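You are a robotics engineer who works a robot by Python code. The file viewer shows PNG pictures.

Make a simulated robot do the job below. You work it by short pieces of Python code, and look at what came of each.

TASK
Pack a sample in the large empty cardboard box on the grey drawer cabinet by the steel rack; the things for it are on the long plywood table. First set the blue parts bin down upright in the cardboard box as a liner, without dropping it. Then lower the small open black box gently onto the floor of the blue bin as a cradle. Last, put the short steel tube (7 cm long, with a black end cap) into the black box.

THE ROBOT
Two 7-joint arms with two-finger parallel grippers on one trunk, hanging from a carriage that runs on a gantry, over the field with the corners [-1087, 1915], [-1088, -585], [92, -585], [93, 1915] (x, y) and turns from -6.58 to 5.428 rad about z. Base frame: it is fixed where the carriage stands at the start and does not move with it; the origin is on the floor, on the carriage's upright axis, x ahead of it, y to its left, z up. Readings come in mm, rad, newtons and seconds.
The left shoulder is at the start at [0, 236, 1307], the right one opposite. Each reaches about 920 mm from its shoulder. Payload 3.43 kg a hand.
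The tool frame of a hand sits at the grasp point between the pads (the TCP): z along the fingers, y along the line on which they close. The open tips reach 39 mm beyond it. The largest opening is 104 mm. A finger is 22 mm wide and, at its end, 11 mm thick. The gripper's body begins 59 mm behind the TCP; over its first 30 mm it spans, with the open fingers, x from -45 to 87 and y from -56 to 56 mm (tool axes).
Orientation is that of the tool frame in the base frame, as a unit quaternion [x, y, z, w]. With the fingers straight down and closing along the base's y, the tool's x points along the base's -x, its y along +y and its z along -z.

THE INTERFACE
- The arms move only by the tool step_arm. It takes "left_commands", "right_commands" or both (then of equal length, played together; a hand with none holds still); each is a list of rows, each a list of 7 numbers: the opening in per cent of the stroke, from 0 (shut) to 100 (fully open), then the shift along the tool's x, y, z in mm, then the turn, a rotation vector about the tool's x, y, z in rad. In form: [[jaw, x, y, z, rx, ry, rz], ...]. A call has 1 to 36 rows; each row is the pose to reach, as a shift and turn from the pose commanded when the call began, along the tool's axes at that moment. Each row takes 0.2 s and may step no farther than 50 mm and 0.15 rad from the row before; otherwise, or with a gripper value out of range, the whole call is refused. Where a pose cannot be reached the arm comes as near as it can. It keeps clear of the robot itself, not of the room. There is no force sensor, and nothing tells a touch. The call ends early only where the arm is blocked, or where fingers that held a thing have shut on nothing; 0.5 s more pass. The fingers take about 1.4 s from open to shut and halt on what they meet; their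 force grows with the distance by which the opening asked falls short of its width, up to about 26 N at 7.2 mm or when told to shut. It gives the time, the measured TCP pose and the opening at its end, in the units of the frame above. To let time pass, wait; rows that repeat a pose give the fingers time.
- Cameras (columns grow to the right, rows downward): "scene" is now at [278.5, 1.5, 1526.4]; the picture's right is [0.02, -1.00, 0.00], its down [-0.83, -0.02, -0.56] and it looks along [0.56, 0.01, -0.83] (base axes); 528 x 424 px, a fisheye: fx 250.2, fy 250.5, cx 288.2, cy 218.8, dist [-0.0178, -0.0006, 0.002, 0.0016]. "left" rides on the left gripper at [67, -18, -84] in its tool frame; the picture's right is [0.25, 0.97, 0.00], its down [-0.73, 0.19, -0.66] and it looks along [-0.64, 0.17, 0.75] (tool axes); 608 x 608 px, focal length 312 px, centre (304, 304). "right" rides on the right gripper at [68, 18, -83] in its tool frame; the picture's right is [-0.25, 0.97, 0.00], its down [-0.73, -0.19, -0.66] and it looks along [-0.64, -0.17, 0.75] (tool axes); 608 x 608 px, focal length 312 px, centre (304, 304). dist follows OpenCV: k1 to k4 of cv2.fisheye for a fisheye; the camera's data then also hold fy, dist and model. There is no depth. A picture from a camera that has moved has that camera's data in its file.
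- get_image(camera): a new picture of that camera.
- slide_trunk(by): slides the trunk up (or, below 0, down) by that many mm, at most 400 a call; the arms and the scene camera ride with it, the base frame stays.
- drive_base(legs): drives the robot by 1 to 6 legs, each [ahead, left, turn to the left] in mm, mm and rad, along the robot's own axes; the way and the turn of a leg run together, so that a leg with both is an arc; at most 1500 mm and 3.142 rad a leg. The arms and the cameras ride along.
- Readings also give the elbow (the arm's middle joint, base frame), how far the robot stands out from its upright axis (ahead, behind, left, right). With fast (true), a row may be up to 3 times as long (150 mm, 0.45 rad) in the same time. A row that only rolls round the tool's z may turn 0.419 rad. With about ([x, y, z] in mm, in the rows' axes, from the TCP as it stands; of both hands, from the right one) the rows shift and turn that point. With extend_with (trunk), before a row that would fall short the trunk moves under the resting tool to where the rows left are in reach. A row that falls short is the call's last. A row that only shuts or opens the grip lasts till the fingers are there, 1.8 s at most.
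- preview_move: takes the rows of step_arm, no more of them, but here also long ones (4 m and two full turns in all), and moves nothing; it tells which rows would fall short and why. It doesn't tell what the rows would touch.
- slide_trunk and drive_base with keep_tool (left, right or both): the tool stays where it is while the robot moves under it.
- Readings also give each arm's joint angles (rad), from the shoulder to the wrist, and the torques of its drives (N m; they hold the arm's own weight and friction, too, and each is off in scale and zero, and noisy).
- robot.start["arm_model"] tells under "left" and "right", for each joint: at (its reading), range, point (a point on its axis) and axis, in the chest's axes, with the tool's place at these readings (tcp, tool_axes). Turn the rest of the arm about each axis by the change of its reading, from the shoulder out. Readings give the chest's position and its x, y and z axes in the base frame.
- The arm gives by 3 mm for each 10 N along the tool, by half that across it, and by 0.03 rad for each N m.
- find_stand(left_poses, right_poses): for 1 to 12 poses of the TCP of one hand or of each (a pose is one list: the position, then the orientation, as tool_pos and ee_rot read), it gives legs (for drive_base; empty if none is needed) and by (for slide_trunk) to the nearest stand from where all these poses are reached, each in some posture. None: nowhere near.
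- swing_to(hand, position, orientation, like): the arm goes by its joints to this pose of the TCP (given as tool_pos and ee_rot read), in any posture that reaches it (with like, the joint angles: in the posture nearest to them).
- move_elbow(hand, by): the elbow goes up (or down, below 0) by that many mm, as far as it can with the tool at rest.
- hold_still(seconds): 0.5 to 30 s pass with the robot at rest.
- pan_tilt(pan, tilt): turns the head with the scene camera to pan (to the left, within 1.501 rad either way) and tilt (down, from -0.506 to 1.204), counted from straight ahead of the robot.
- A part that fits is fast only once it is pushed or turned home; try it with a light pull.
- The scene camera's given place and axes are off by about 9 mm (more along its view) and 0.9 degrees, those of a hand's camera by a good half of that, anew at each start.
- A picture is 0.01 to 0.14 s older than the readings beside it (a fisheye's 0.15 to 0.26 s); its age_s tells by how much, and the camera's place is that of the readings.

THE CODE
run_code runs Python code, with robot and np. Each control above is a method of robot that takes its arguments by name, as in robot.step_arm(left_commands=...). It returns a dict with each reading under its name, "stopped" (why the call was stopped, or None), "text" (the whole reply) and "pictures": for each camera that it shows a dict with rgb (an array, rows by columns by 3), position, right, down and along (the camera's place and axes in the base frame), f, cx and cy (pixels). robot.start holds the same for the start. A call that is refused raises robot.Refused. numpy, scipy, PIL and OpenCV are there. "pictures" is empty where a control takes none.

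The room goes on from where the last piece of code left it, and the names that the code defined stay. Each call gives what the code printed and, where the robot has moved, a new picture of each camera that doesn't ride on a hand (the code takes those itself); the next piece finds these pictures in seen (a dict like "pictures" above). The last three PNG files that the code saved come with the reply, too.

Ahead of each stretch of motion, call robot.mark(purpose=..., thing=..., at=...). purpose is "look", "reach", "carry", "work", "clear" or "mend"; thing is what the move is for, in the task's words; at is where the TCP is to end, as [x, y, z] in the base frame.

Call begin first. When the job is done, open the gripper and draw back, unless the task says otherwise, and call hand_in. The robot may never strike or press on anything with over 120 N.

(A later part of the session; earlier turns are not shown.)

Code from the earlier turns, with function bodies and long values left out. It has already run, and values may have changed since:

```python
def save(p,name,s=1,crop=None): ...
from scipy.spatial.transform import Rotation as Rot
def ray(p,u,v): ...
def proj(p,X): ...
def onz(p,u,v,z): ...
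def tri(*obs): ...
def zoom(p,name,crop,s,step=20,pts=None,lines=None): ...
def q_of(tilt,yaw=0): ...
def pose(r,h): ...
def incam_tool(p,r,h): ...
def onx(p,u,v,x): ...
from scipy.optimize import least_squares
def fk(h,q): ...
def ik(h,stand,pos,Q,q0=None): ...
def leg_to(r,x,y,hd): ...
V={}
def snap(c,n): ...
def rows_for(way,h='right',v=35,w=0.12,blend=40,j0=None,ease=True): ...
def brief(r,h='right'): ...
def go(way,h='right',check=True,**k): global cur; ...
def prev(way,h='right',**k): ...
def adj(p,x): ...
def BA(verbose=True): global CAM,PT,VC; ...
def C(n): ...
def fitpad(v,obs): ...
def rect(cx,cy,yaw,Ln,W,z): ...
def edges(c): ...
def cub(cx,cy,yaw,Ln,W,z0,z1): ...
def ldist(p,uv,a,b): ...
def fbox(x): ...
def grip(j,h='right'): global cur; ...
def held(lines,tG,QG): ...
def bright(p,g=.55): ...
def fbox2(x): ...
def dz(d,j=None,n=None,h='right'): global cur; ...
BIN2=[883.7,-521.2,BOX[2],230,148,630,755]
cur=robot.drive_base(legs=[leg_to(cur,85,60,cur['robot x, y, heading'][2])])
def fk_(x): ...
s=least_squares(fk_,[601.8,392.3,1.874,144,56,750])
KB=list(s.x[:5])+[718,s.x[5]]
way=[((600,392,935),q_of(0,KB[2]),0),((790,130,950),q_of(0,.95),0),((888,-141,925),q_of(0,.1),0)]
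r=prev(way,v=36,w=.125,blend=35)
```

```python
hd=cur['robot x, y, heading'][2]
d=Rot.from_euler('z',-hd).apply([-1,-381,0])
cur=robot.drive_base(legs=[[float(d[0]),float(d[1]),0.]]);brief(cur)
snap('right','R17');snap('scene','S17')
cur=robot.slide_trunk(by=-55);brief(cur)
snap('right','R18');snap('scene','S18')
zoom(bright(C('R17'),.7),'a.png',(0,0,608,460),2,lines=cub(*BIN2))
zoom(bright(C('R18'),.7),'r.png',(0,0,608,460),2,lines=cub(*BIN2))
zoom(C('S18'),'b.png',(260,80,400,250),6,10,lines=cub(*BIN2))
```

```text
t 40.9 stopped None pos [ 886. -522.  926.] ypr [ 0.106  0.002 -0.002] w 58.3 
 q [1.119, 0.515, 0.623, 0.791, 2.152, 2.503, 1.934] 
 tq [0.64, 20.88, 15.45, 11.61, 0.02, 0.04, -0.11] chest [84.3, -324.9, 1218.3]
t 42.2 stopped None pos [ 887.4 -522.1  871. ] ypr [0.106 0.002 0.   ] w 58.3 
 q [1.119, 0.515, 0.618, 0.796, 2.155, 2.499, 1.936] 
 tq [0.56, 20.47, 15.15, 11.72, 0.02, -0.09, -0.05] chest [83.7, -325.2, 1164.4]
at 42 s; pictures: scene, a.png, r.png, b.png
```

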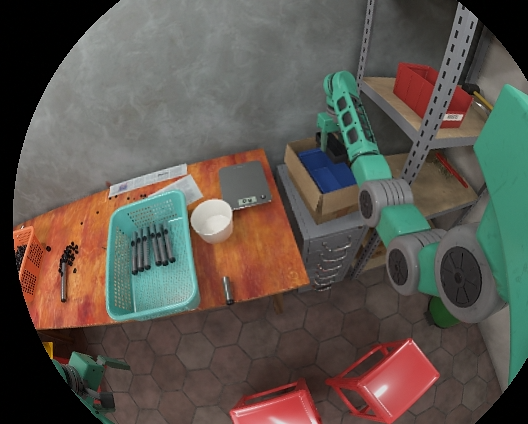

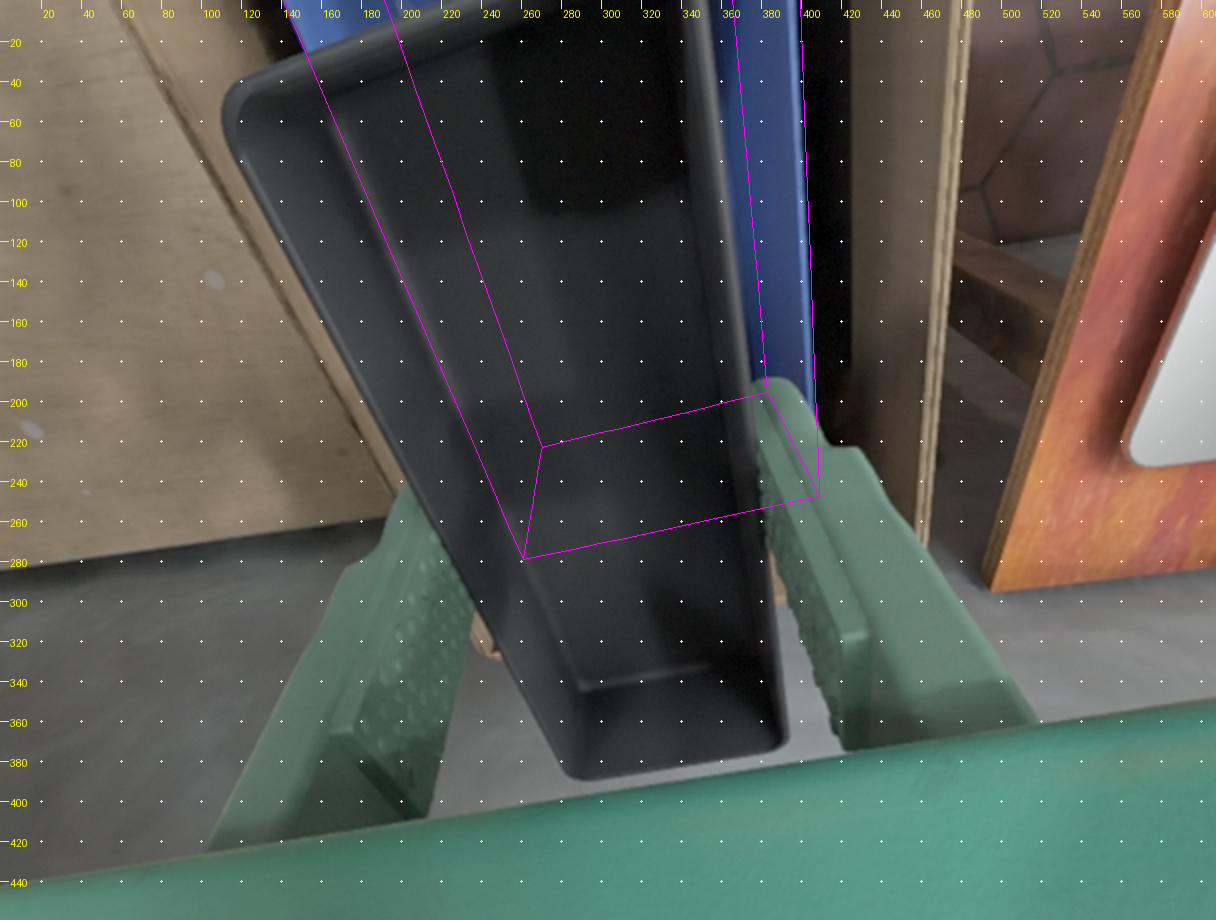

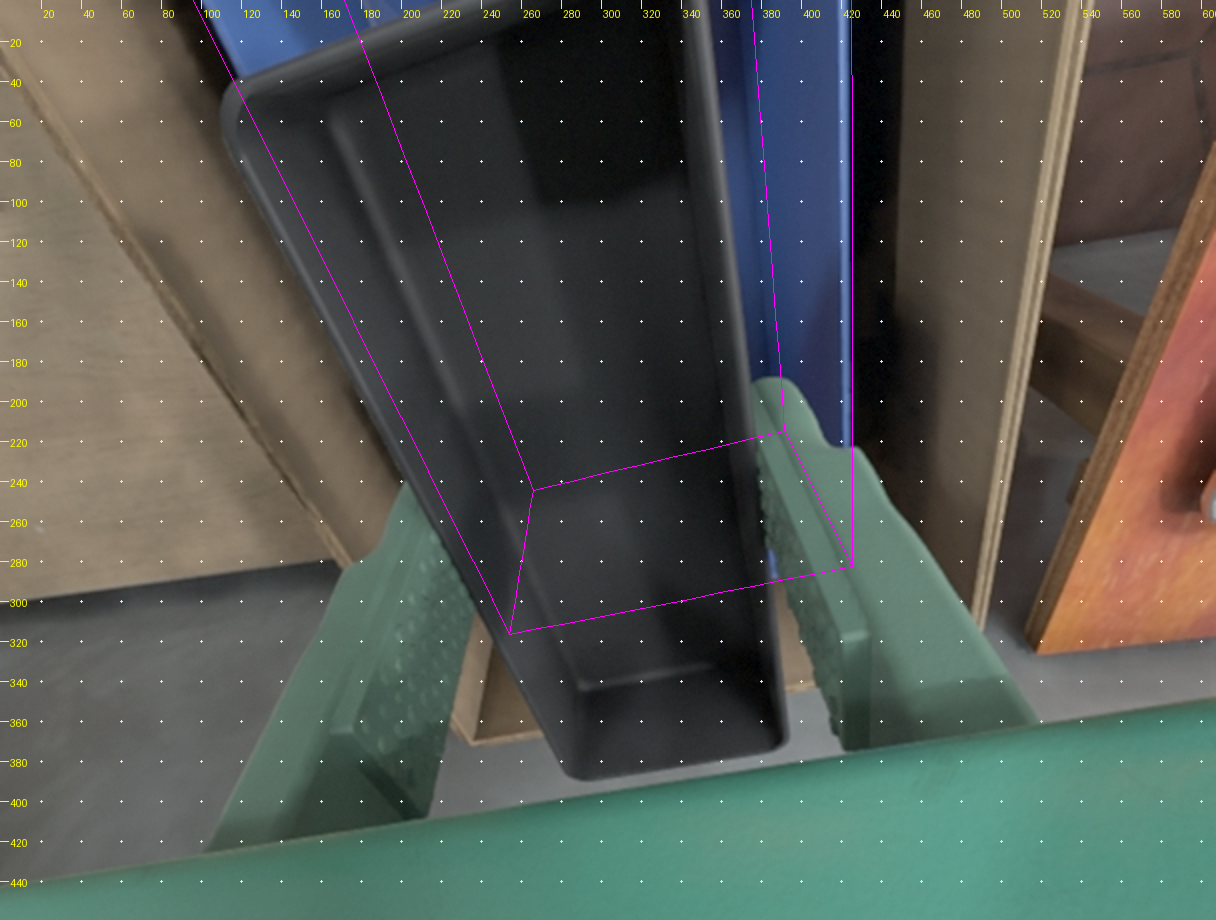

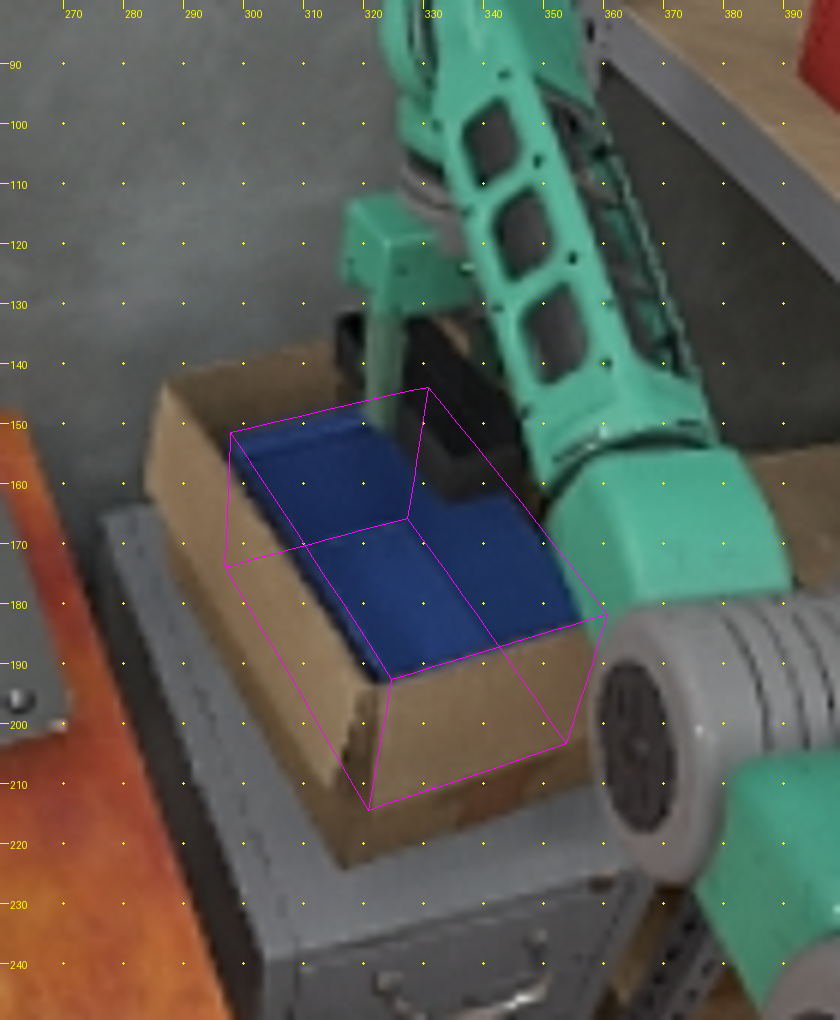

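```python
way=[((888,-521,687),q_of(0,.098),0)]
r=prev(way+[((888,-521,665),q_of(0,.098),0)],v=22)
if 'every row is in reach' in r['text']:
    go(way,v=22)
    snap('right','R19');snap('scene','S19')
    zoom(bright(C('R19'),.6),'r.png',(0,0,608,460),2,lines=cub(*BIN2[:3],224,140,633,755))
    zoom(C('S19'),'b.png',(260,80,400,250),6,10)
```

```text
11 every row is in reach
t 44.6 stopped None pos [ 885.4 -522.1  686.6] ypr [ 0.094 -0.004 -0.004] w 58.3 
 q [1.115, 0.581, 0.22, 0.756, 2.534, 1.885, 2.328] 
 tq [0.81, 20.29, 14.94, 12.19, -0.16, 0.09, -0.13] chest [83.5, -325.2, 1164.4]
at 45 s; pictures: scene, r.png, b.png
```

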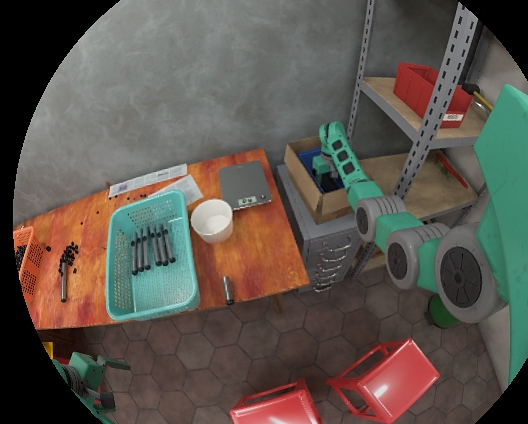

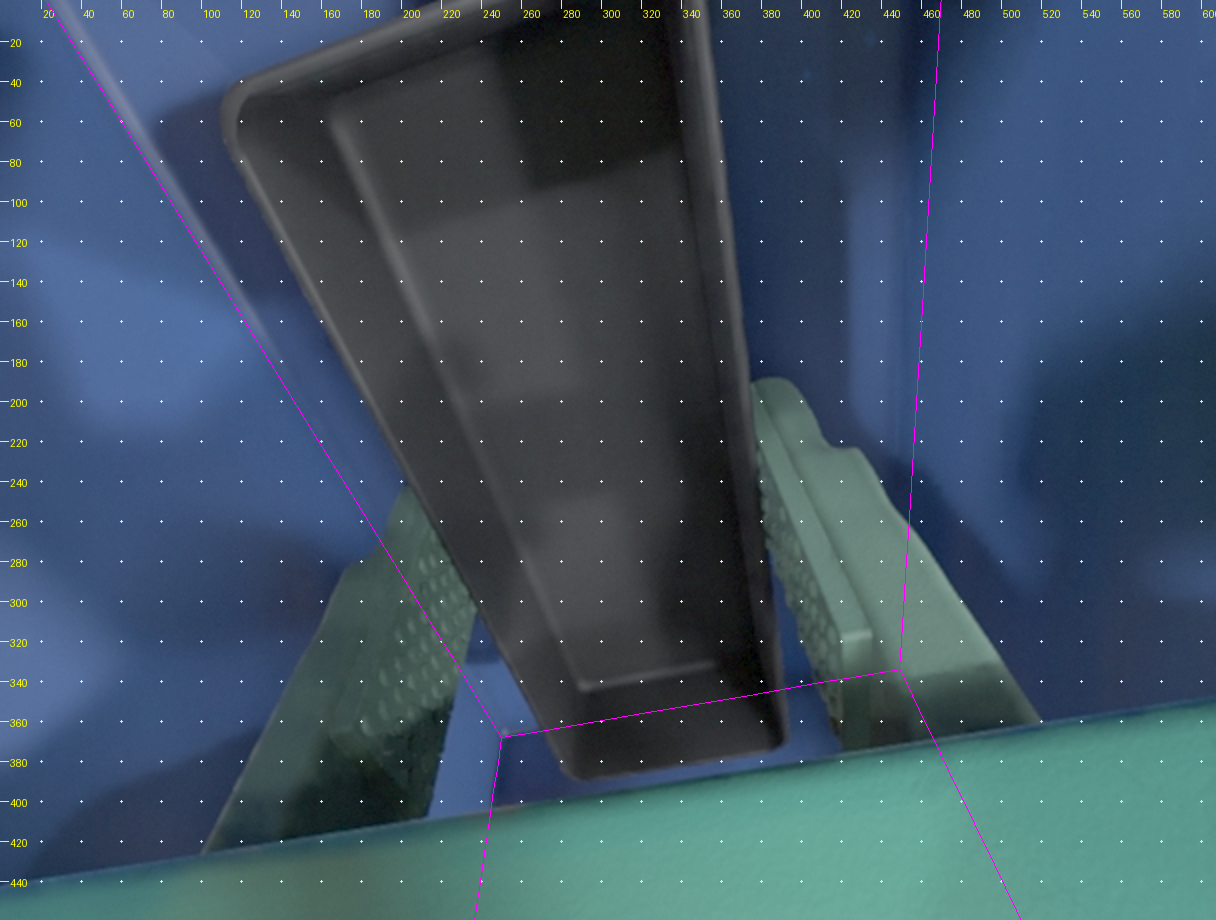

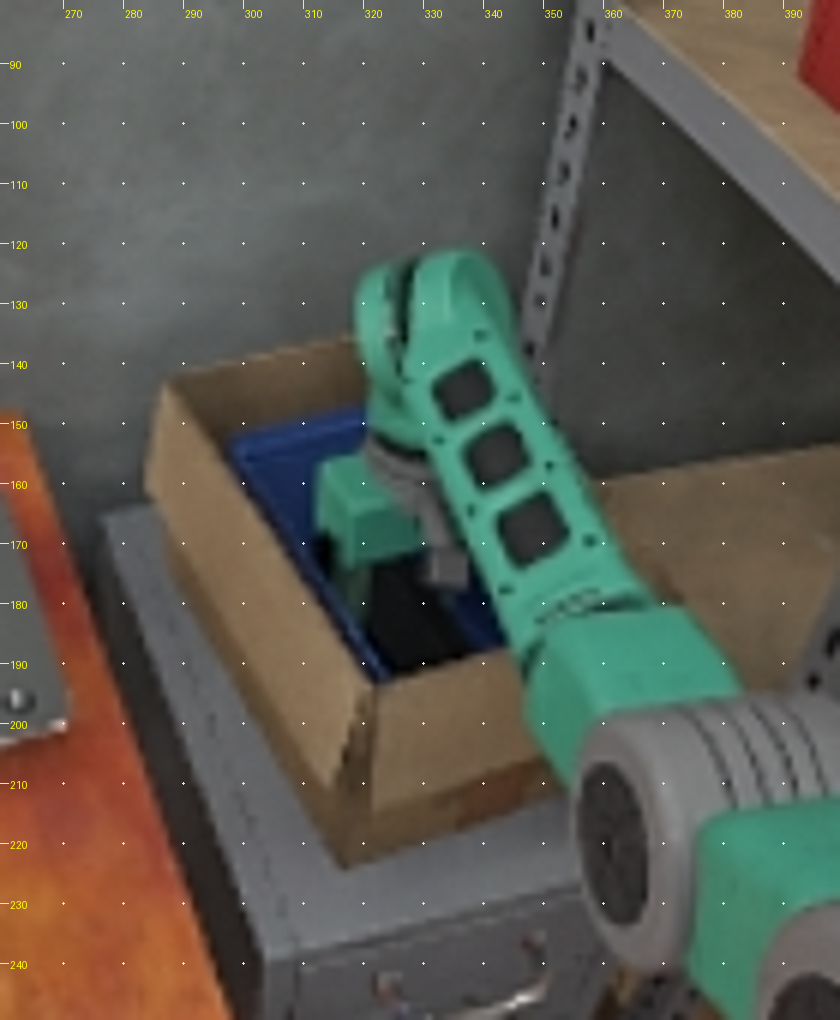

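```python
dz(13,n=4)
snap('right','R20')
zoom(bright(C('R20'),.6),'r.png',(0,0,608,460),2)
```

```text
t 45.6 stopped None pos [ 886.7 -520.3  674.2] ypr [ 0.094 -0.002 -0.004] w 58.3 
 q [1.115, 0.602, 0.19, 0.73, 2.557, 1.838, 2.353] 
 tq [0.31, 21.11, 14.62, 11.84, 0.0, -0.09, -0.05] chest [83.5, -325.3, 1164.4]
at 46 s; pictures: scene, r.png
```

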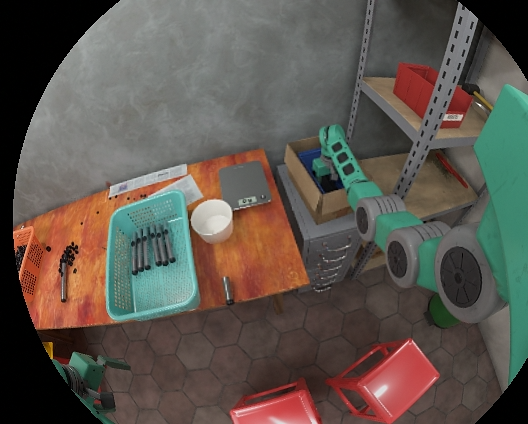

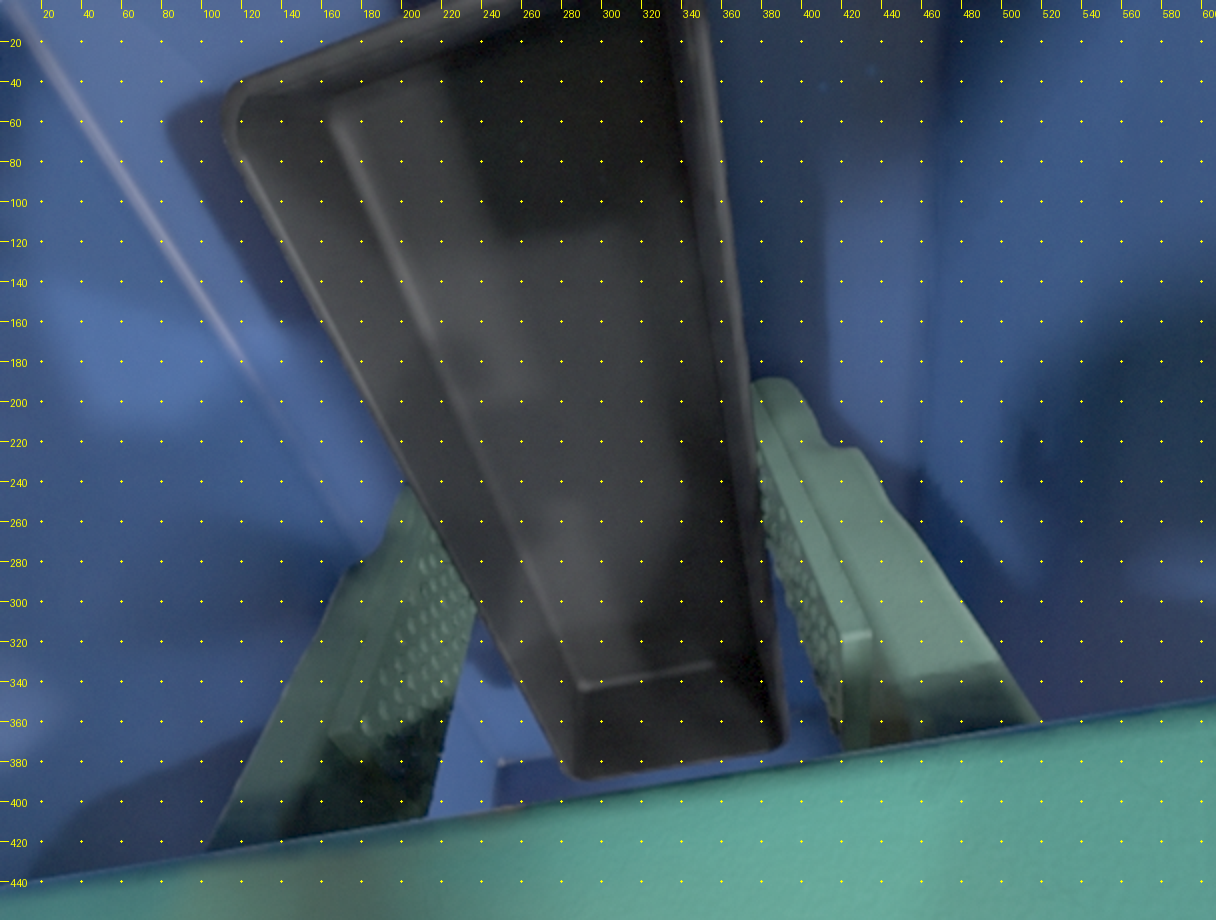

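```python
dz(2.5,n=1)
snap('right','R21');
```

```text
t 46.1 stopped None pos [ 886.5 -522.6  672.5] ypr [ 0.094 -0.002 -0.004] w 58.3 
 q [1.117, 0.604, 0.187, 0.726, 2.56, 1.831, 2.354] 
 tq [0.76, 21.22, 14.56, 11.86, 0.04, -0.09, -0.03] chest [83.4, -325.3, 1164.4]
at 46 s; pictures: scene
```

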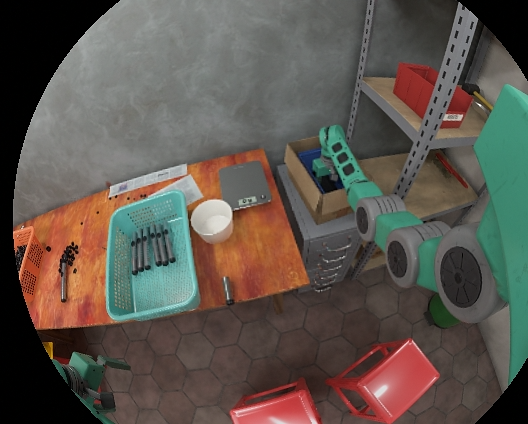

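```python
print(tri((C('R19'),251,366),(C('R20'),250,380),(C('R9'),186.5,326.5)))
print(tri((C('R4'),178,320),(C('R1'),32.5,60),(C('R0'),314,271)))
print(tri((C('R14'),292,342),(C('R13'),293.5,254),(C('L0'),514,227)))
zoom(bright(C('R21'),.6),'r.png',(0,0,608,460),2,lines=cub(*BIN2[:3],224,140,633,755))
zoom(bright(C('R10'),.6),'a.png',(140,280,240,380),6,10)
```

```text
(array([1000.6, -577.1,  630.6]), [2.4, 1.9, 0.7])
(array([ 741.9, -301.8,  718.3]), [5.7, 3.0, 2.9])
(array([604.7, 467.3, 719.7]), [1.0, 0.4, 1.3])
at 46 s; pictures: r.png, a.png
```

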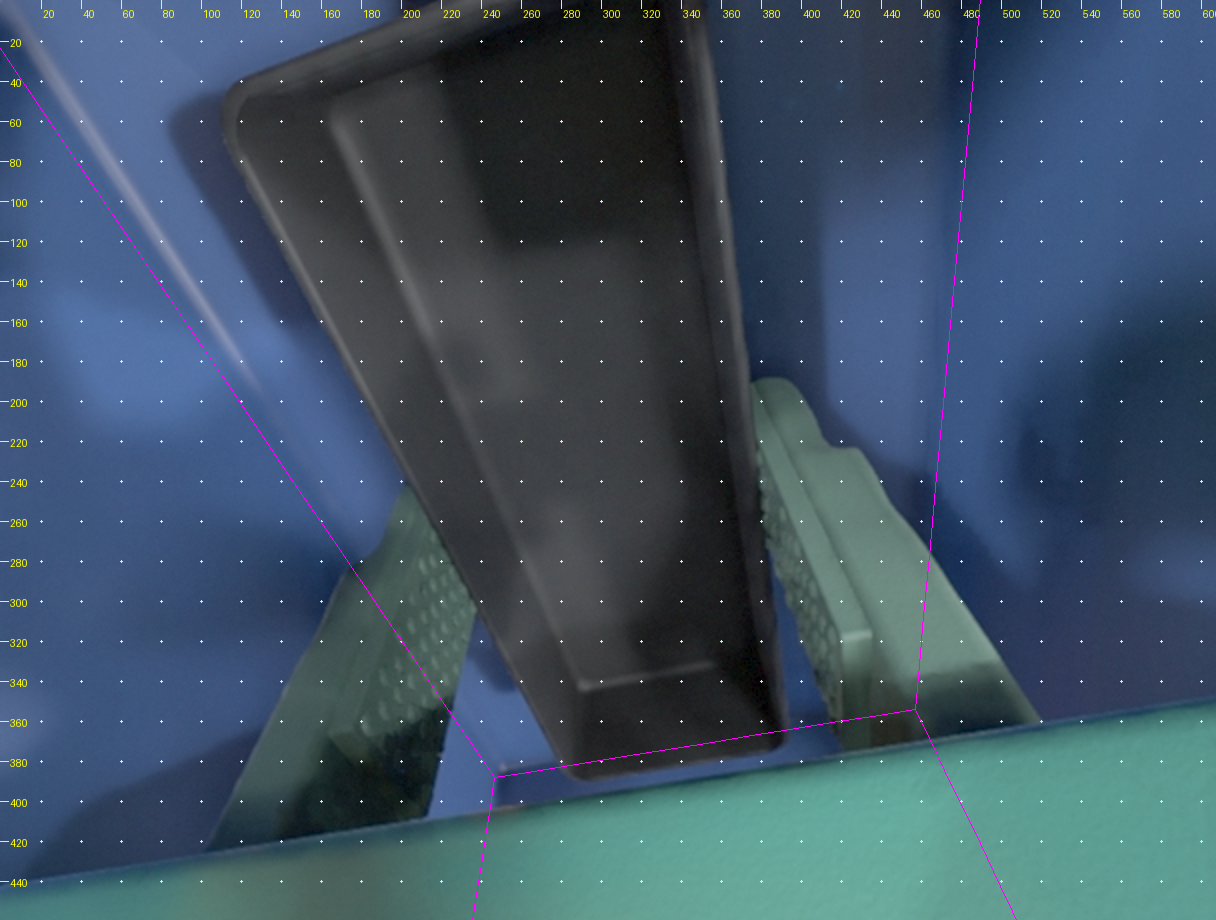

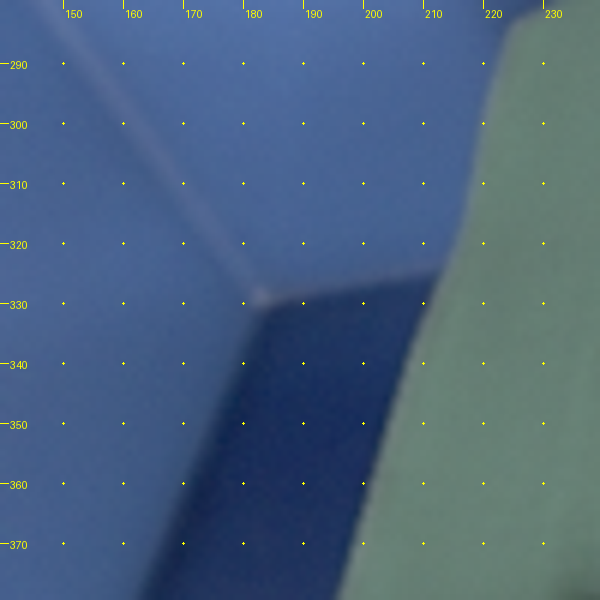

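```python
dz(2.8,n=1)
snap('right','R22');
```

```text
t 46.7 stopped None pos [ 888.7 -521.8  670.2] ypr [ 0.096 -0.002 -0.002] w 58.3 
 q [1.119, 0.618, 0.176, 0.712, 2.567, 1.817, 2.358] 
 tq [0.95, 19.65, 13.26, 10.65, -0.1, -0.21, -0.06] chest [83.9, -325.4, 1164.5]
at 47 s; pictures: scene
```

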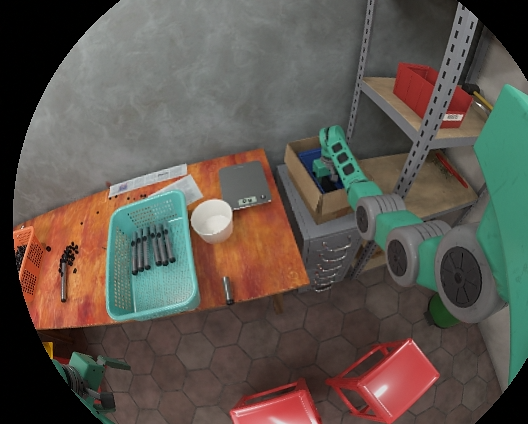

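```python
robot.mark(purpose='clear',thing='small open black box',at=[887,-521,860])
grip(69)
snap('right','R23');tK2,QK2=pose(cur,'right')
zoom(bright(C('R23'),.6),'r.png',(0,0,608,460),2)
for v,a,b in [('R0',(442,128),(445,53)),('S4',(230,282.5),(235,308)),('S1',(372.5,312.5),(353,326))]:
    A,B=onz(C(v),*a,728),onz(C(v),*b,728);print(v,A,B,np.linalg.norm(A-B),np.arctan2(*(A-B)[1::-1]))
for v,pp in [('R2',[(261,78),(277,93),(312,0),(331,18)]),('R1',[(269,68),(281,80),(310,6),(324,20)]),('R0',[(433,125),(452,125),(436,68),(455,64)])]:
    print(v,np.array([onz(C(v),*a,728) for a in pp]))
print('basket rim',[onz(C('R2'),*a,850) for a in [(352,125),(300,183),(240,248)]],[onz(C('R3'),*a,850) for a in [(548,0),(536,120),(510,310)]],[onz(C('L0'),*a,850) for a in [(148,50),(160,175)]])
for yaw in [0,np.pi]:
  for z in [860,750]:
    q0=np.array(cur['right_joint angles']);q0[:6]=[0,-.5,1.3,1.1,2.2,2.4];q0[6]=3 if yaw==0 else 0
    q,e,pts=ik('right',(84,-325,1.004,1164),(528,-88,z),q_of(0,yaw),q0);print(yaw,z,q,e,pts[3])
```

```text
t 47.8 stopped None pos [ 887.2 -523.   668.9] ypr [ 0.094 -0.002 -0.002] w 71.6 
 q [1.119, 0.618, 0.175, 0.712, 2.571, 1.813, 2.361] 
 tq [0.42, 20.07, 14.49, 11.75, -0.09, -0.01, -0.06] chest [83.7, -325.3, 1164.4]
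R0 [562.903 -86.086 728.   ] [484.77  -84.695 728.   ] 78.14613652018357 -0.01780421344373574
S4 [566.731 -84.557 728.   ] [484.034 -83.964 728.   ] 82.69960759935422 -0.007164225179589799
S1 [565.102 -87.161 728.   ] [483.049 -86.047 728.   ] 82.06069405263278 -0.013568263557976539
R2 [[564.445 -94.755 728.   ]
 [563.412 -76.573 728.   ]
 [495.301 -95.796 728.   ]
 [492.357 -76.642 728.   ]]
R1 [[563.683 -94.804 728.   ]
 [562.986 -77.247 728.   ]
 [493.557 -95.667 728.   ]
 [491.274 -77.098 728.   ]]
R0 [[556.314 -97.417 728.   ]
 [562.659 -73.674 728.   ]
 [496.293 -94.432 728.   ]
 [498.119 -73.159 728.   ]]
basket rim [array([527.664, -33.654, 850.   ]), array([578.713, -33.493, 850.   ]), array([653.607, -34.34 , 850.   ])] [array([576.605, -41.141, 850.   ]), array([623.519, -36.425, 850.   ]), array([761.438, -27.789, 850.   ])] [array([512.796, -23.007, 850.   ]), array([610.001, -16.554, 850.   ])]
0 860 [ 0.026 -0.458  1.386  1.072  2.024  2.664  3.002] 0.0004947599566898352 [ 327.858 -384.993  952.009]
0 750 [ 0.027  0.245 -0.224  1.97   2.028  2.659  3.002] 2.5893166381282726 [ 327.904 -385.136  846.316]
3.141592653589793 860 [ 0.026 -0.503  1.478  0.995  2.085  2.591 -0.079] 0.0008131014354624078 [ 326.002 -387.795  962.621]
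3.141592653589793 750 [ 0.026 -0.449  1.151  1.089  2.337  2.245  0.173] 0.0005888587025063074 [ 318.081 -399.551  919.055]
at 48 s; pictures: scene, r.png
```

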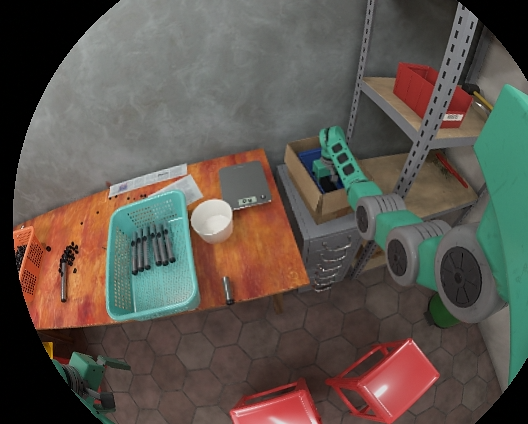

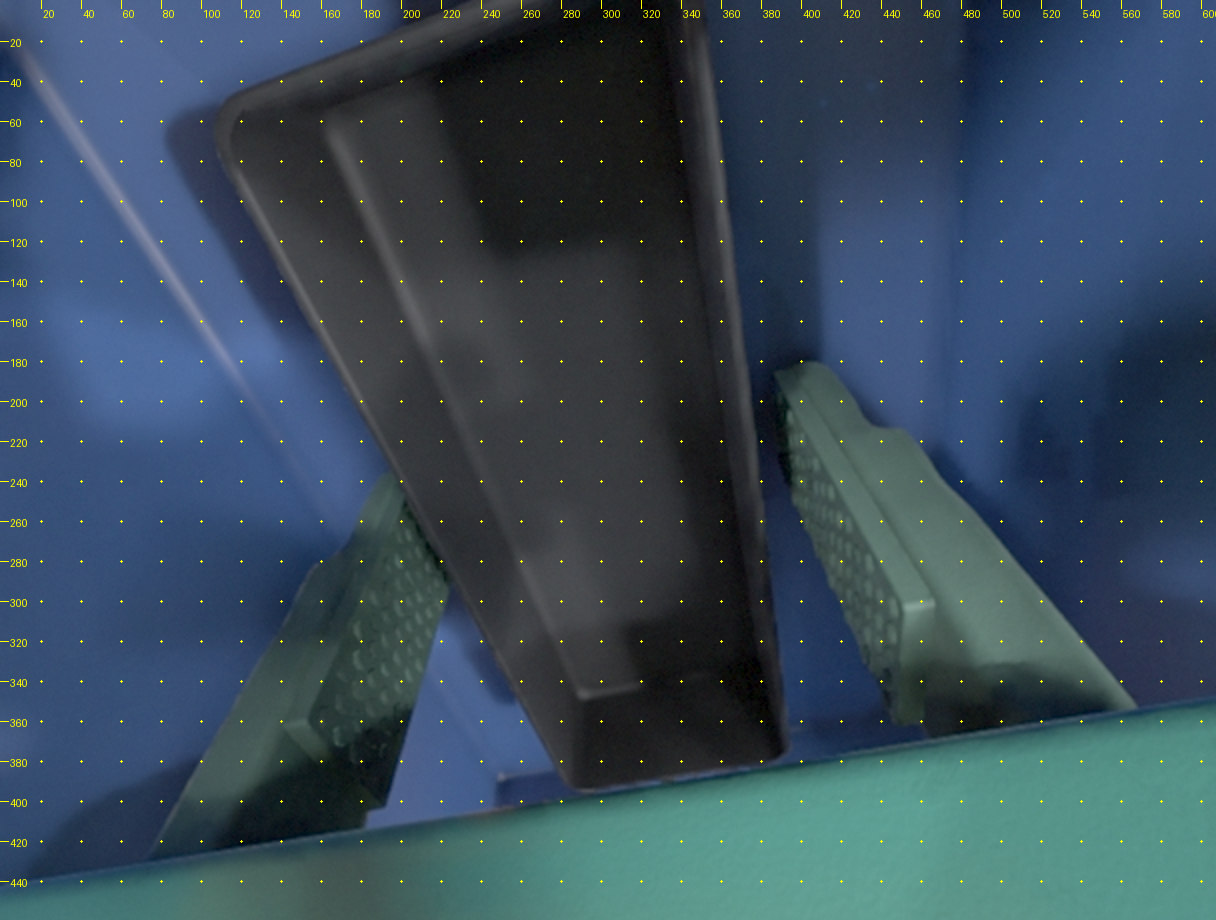

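```python
def qt(roll,yaw,pitch=0): return Rot.from_euler('x',roll)*q_of(pitch,yaw)
print(qt(.15,0).apply([0,0,1]))
TUBE=np.array([526,-86,727.5])
for stand in [(84,-325,1.004,1164),(88,-220,1.004,1164),(88,-160,1.004,1164)]:
  for yaw in [0,np.pi]:
    Q=qt(.16,yaw)
    for d in [150,23]:
        q0=np.array([0,-.5,1.2,1.1,2.2,2.4,3 if yaw==0 else 0])
        q,e,pts=ik('right',stand,TUBE-Q.apply([0,0,d]),Q,q0);print(stand,round(yaw),d,q,round(e,1),pts[3])
for yaw in [0,np.pi]:
    Q=qt(.16,yaw)
    way=[((887,-522,860),q_of(0,.095),69),((700,-280,900),q_of(0,yaw/2),45),(TUBE-Q.apply([0,0,150]),Q,33),(TUBE-Q.apply([0,0,23]),Q,33)]
    prev(way,v=48,w=.145)
```

```text
[ 0.     0.149 -0.989]
(84, -325, 1.004, 1164) 0 150 [ 0.101 -0.529  1.223  1.423  2.157  2.634  3.002] 0.0 [ 314.284 -411.998  924.072]
(84, -325, 1.004, 1164) 0 23 [ 0.093  0.199 -0.228  2.065  2.191  2.592  3.002] 28.0 [ 322.751 -400.35   842.826]
(84, -325, 1.004, 1164) 3 150 [ 0.102 -0.622  1.372  1.32   2.241  2.528 -0.059] 0.0 [ 309.942 -417.522  939.908]
(84, -325, 1.004, 1164) 3 23 [ 0.071 -0.529  1.072  1.278  2.528  2.087  0.241] 0.0 [ 303.182 -424.396  905.315]
(88, -220, 1.004, 1164) 0 150 [ 0.3   -0.961  1.366  1.671  2.218  2.59   2.848] 0.0 [ 260.796 -368.857  937.633]
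(88, -220, 1.004, 1164) 0 23 [ 0.254 -0.101 -0.21   2.317  2.331  2.433  3.002] 0.8 [ 264.85  -367.242  837.746]
(88, -220, 1.004, 1164) 3 150 [ 0.301 -0.979  1.389  1.659  2.233  2.571 -0.28 ] 0.0 [ 259.961 -369.549  940.484]
(88, -220, 1.004, 1164) 3 23 [ 0.254 -0.844  1.073  1.586  2.539  2.106  0.052] 0.0 [ 252.084 -379.181  907.628]
(88, -160, 1.004, 1164) 0 150 [ 0.466 -1.116  1.344  1.83   2.23   2.595  2.684] 0.0 [ 225.159 -323.556  943.95 ]
(88, -160, 1.004, 1164) 0 23 [ 0.406 -0.846  0.847  1.847  2.507  2.187  3.002] 0.0 [ 218.087 -333.616  895.155]
(88, -160, 1.004, 1164) 3 150 [ 0.466 -1.134  1.365  1.82   2.245  2.577 -0.444] 0.0 [ 224.298 -324.043  946.757]
(88, -160, 1.004, 1164) 3 23 [ 0.406 -0.98   1.046  1.729  2.555  2.104 -0.098] 0.0 [ 215.684 -335.22   915.083]
20 right hand would fall short: row 19, 20 (row 19: joint 7 at its end (1 is at the shoulder); short by 30.0 mm and 0.0 rad; another posture of the arm reaches the last pose; with extend_with the robot looks for a place from which the rows are in reach)
29 every row is in reach
at 48 s; pictures: scene
```

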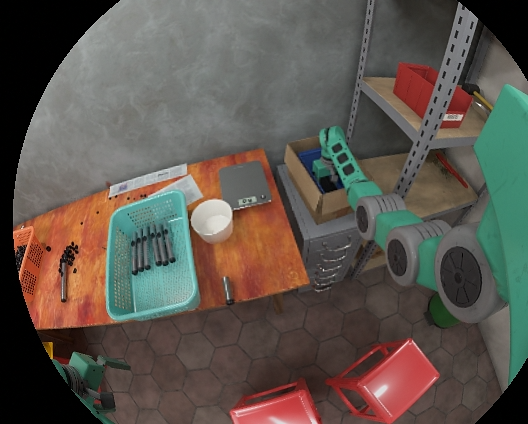

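```python
go([((887,-522,850),q_of(0,.095),69)],v=34)
snap('right','R24')
robot.mark(purpose='reach',thing='short steel tube',at=[526,-90,750])
Q=qt(.16,np.pi-.005)
go([((700,-280,905),q_of(0,np.pi/2),50),(TUBE-Q.apply([0,0,150]),Q,33)],v=40,w=.135)
snap('right','R25');snap('scene','S25')
KB2=[887.5,-522,.098,145,58,628.7,663.5]
zoom(bright(C('R24'),.6),'a.png',(0,0,608,460),2,lines=cub(*KB2))
zoom(C('R25'),'r.png',(0,0,608,460),2.3,lines=cub(526,-86,0,76,19,718,737))
zoom(C('S25'),'b.png',(150,220,310,370),6,10)
```

```text
t 49.6 stopped None pos [ 886.4 -521.3  849.5] ypr [ 0.096 -0.002 -0.002] w 71.6 
 q [1.117, 0.524, 0.531, 0.846, 2.197, 2.445, 1.988] 
 tq [0.25, 20.78, 14.78, 11.27, -0.11, 0.09, -0.11] chest [83.5, -325.3, 1164.4]
t 55.1 stopped None pos [ 525.6 -110.   877.2] ypr [ 3.138 -0.004 -0.158] w 33.5 
 q [0.103, -0.682, 1.477, 1.243, 2.292, 2.464, -0.01] 
 tq [0.9, 7.82, 14.08, 11.58, 0.11, -0.04, -0.04] chest [84.0, -324.8, 1165.2]
at 55 s; pictures: scene, a.png, r.png, b.png
```

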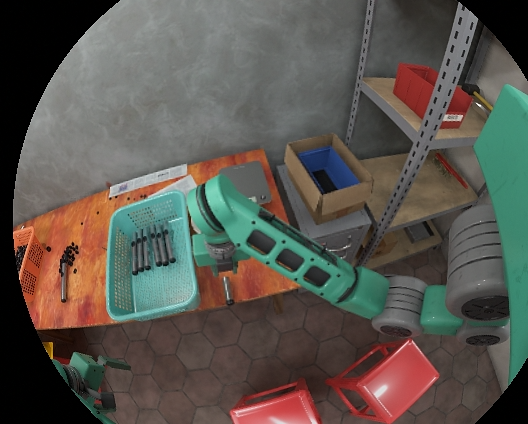

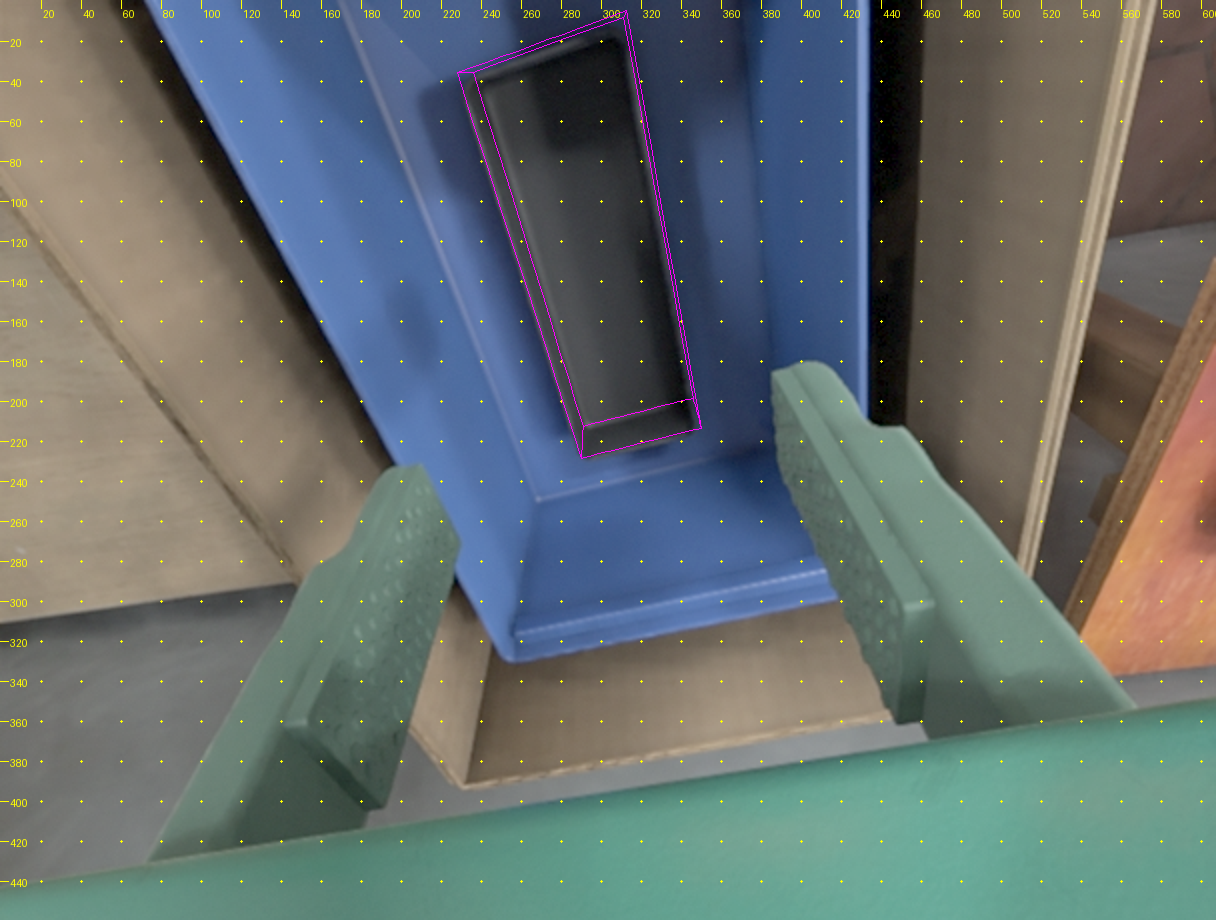

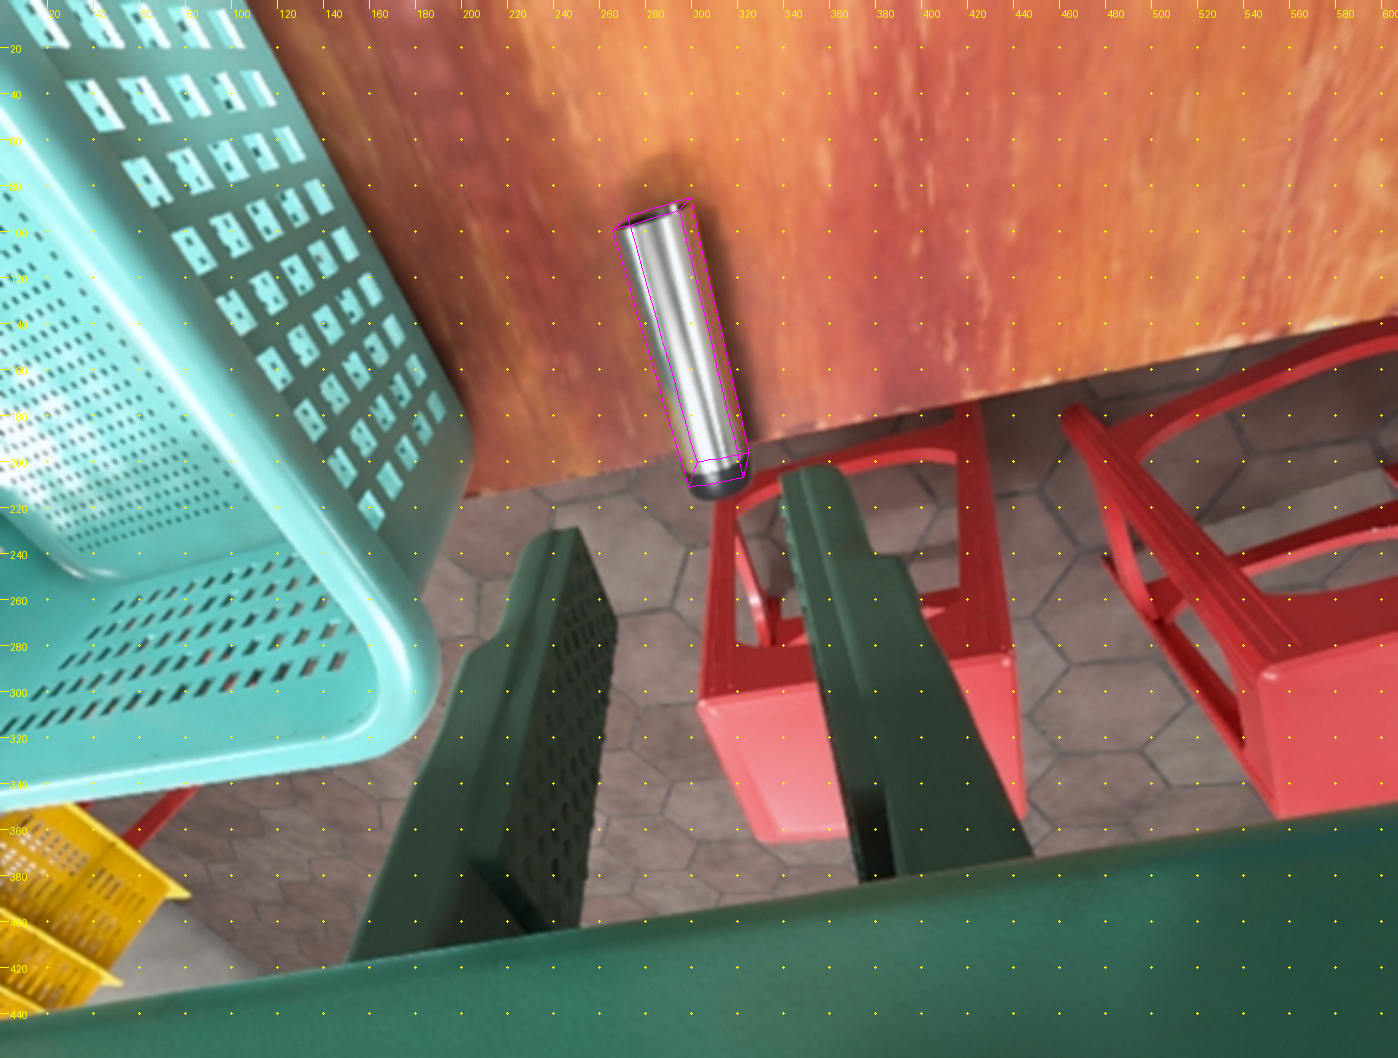

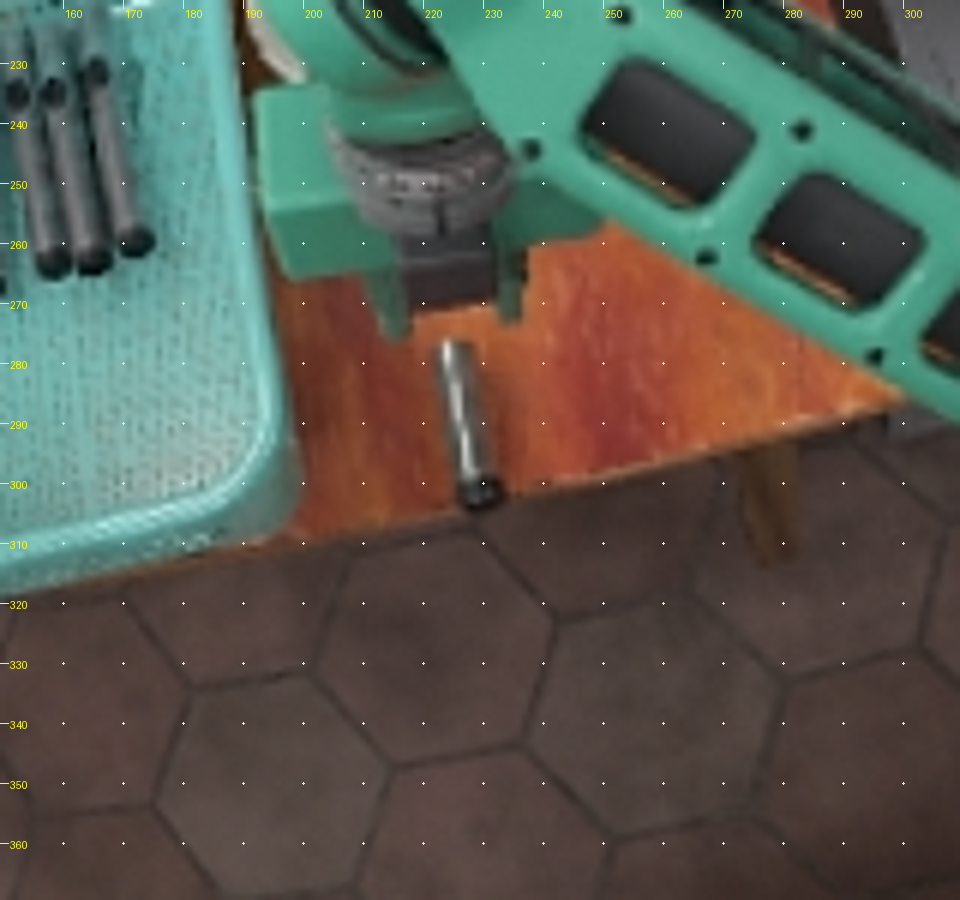

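```python
print(tri((C('R25'),283,94.5),(C('R2'),269,85.5),(C('R1'),275,74),(C('L0'),130,82)))
for z in [825,835]: print([onz(C('R25'),*a,z) for a in [(0,15),(90,135),(178,258)]],[onz(C('L0'),*a,z) for a in [(148,50),(160,175)]])
print(np.array([onz(C('R25'),*a,727.5) for a in [(268,101),(297,91),(297,203),(322,196),(312,213)]]))
fitpad('R25',[(1,1,1,0,338,207),(1,1,0,0,368,342),(1,-1,1,0,250.5,228.5),(-1,-1,1,0,268,270),(1,-1,0,0,216,371)])
fitpad('R13',[(1,1,1,0,397.5,182),(-1,1,1,0,400.5,229),(1,1,0,0,471,293),(1,-1,1,0,201,232),(-1,-1,1,0,221,271),(1,-1,0,0,139,360),(-1,-1,0,0,178,400)])
```

```text
(array([563.2, -86.4, 732.6]), [0.5, 0.5, 0.4, 0.4])
[array([621.357, -17.18 , 825.   ]), array([580.538, -21.668, 825.   ]), array([514.552, -26.398, 825.   ])] [array([516.105, -32.074, 825.   ]), array([621.025, -25.109, 825.   ])]
[array([618.976, -26.439, 835.   ]), array([581.209, -30.592, 835.   ]), array([520.156, -34.968, 835.   ])] [array([514.781, -28.447, 835.   ]), array([616.616, -21.687, 835.   ])]
[[561.89  -74.897 727.5  ]
 [562.497 -94.873 727.5  ]
 [491.014 -74.149 727.5  ]
 [492.616 -94.931 727.5  ]
 [480.396 -83.814 727.5  ]]
R25 [ 18.011  30.527 -39.86   -3.628  -0.231] [ 0.3 -0.2 -0.   0.9  0.6  0.3  0.  -0.  -0.5 -1. ]
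R13 [ 42.402  38.575 -31.436  -3.282  -0.074] [ 0.1 -0.1  0.3 -0.1  0.   1.3  0.1  0.5  0.3 -0.3 -0.7 -1.6  0.2  0.1]
at 55 s; pictures: none, as the robot has not moved
```

```python
TUBE=np.array([527,-85.3,729.3])
Q=qt(.15,np.pi-.005)
go([(TUBE-Q.apply([0,0,23.5]),Q,30)],v=24)
snap('right','R26')
zoom(C('R26'),'r.png',(100,0,500,420),3,lines=cub(524,-85.3,0,78,20,719.3,739.3))
```

```text
t 57.1 stopped None pos [527.8 -88.8 753.2] ypr [ 3.135  0.002 -0.154] w 30.4 
 q [0.07, -0.546, 1.124, 1.23, 2.529, 2.075, 0.251] 
 tq [0.98, 8.2, 13.61, 12.2, 0.08, -0.11, -0.09] chest [84.0, -324.8, 1165.2]
at 57 s; pictures: scene, r.png
```

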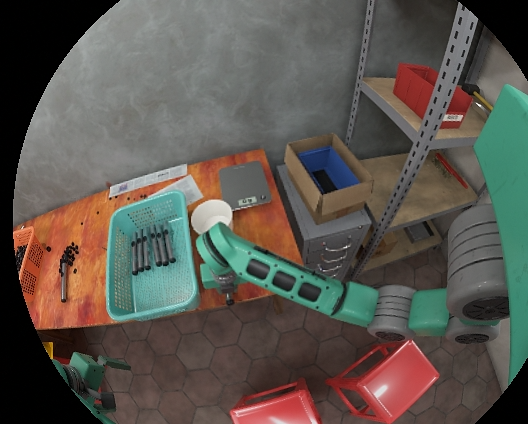

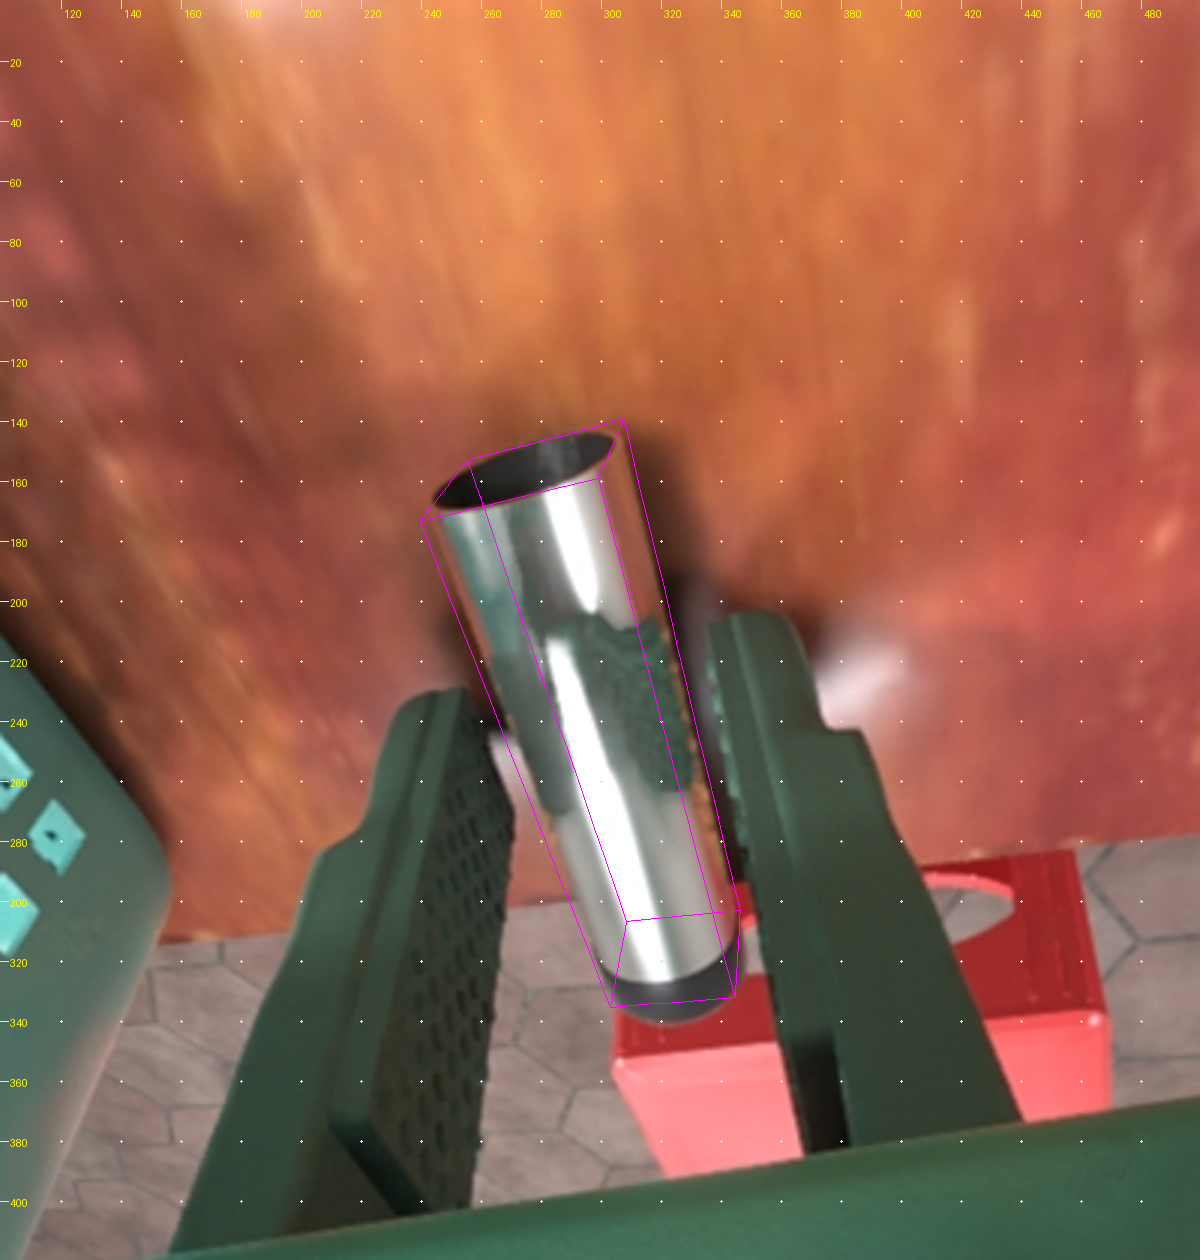

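```python
grip(0);snap('right','R27');tT,QT=pose(cur,'right')
zoom(C('R27'),'a.png',(150,80,450,400),3)
if 15<cur['right_width']<24:
    robot.mark(purpose='carry',thing='short steel tube',at=[887,-522,665])
    go([(TUBE-Q.apply([0,0,150]),Q,0)],v=30)
    snap('right','R28')
    zoom(C('R28'),'r.png',(150,80,450,400),3)
```

```text
t 58.1 stopped None pos [527.7 -88.9 753.1] ypr [ 3.135  0.002 -0.154] w 22.4 
 q [0.07, -0.546, 1.124, 1.23, 2.529, 2.075, 0.251] 
 tq [0.5, 8.88, 13.77, 11.79, 0.03, -0.08, -0.08] chest [84.0, -324.8, 1165.2]
t 59.8 stopped None pos [ 528.1 -107.5  876.4] ypr [ 3.138 -0.    -0.154] w 22.4 
 q [0.096, -0.658, 1.456, 1.244, 2.271, 2.48, -0.019] 
 tq [0.47, 7.85, 14.27, 11.27, 0.11, -0.08, -0.05] chest [84.0, -324.8, 1165.2]
at 60 s; pictures: scene, a.png, r.png
```

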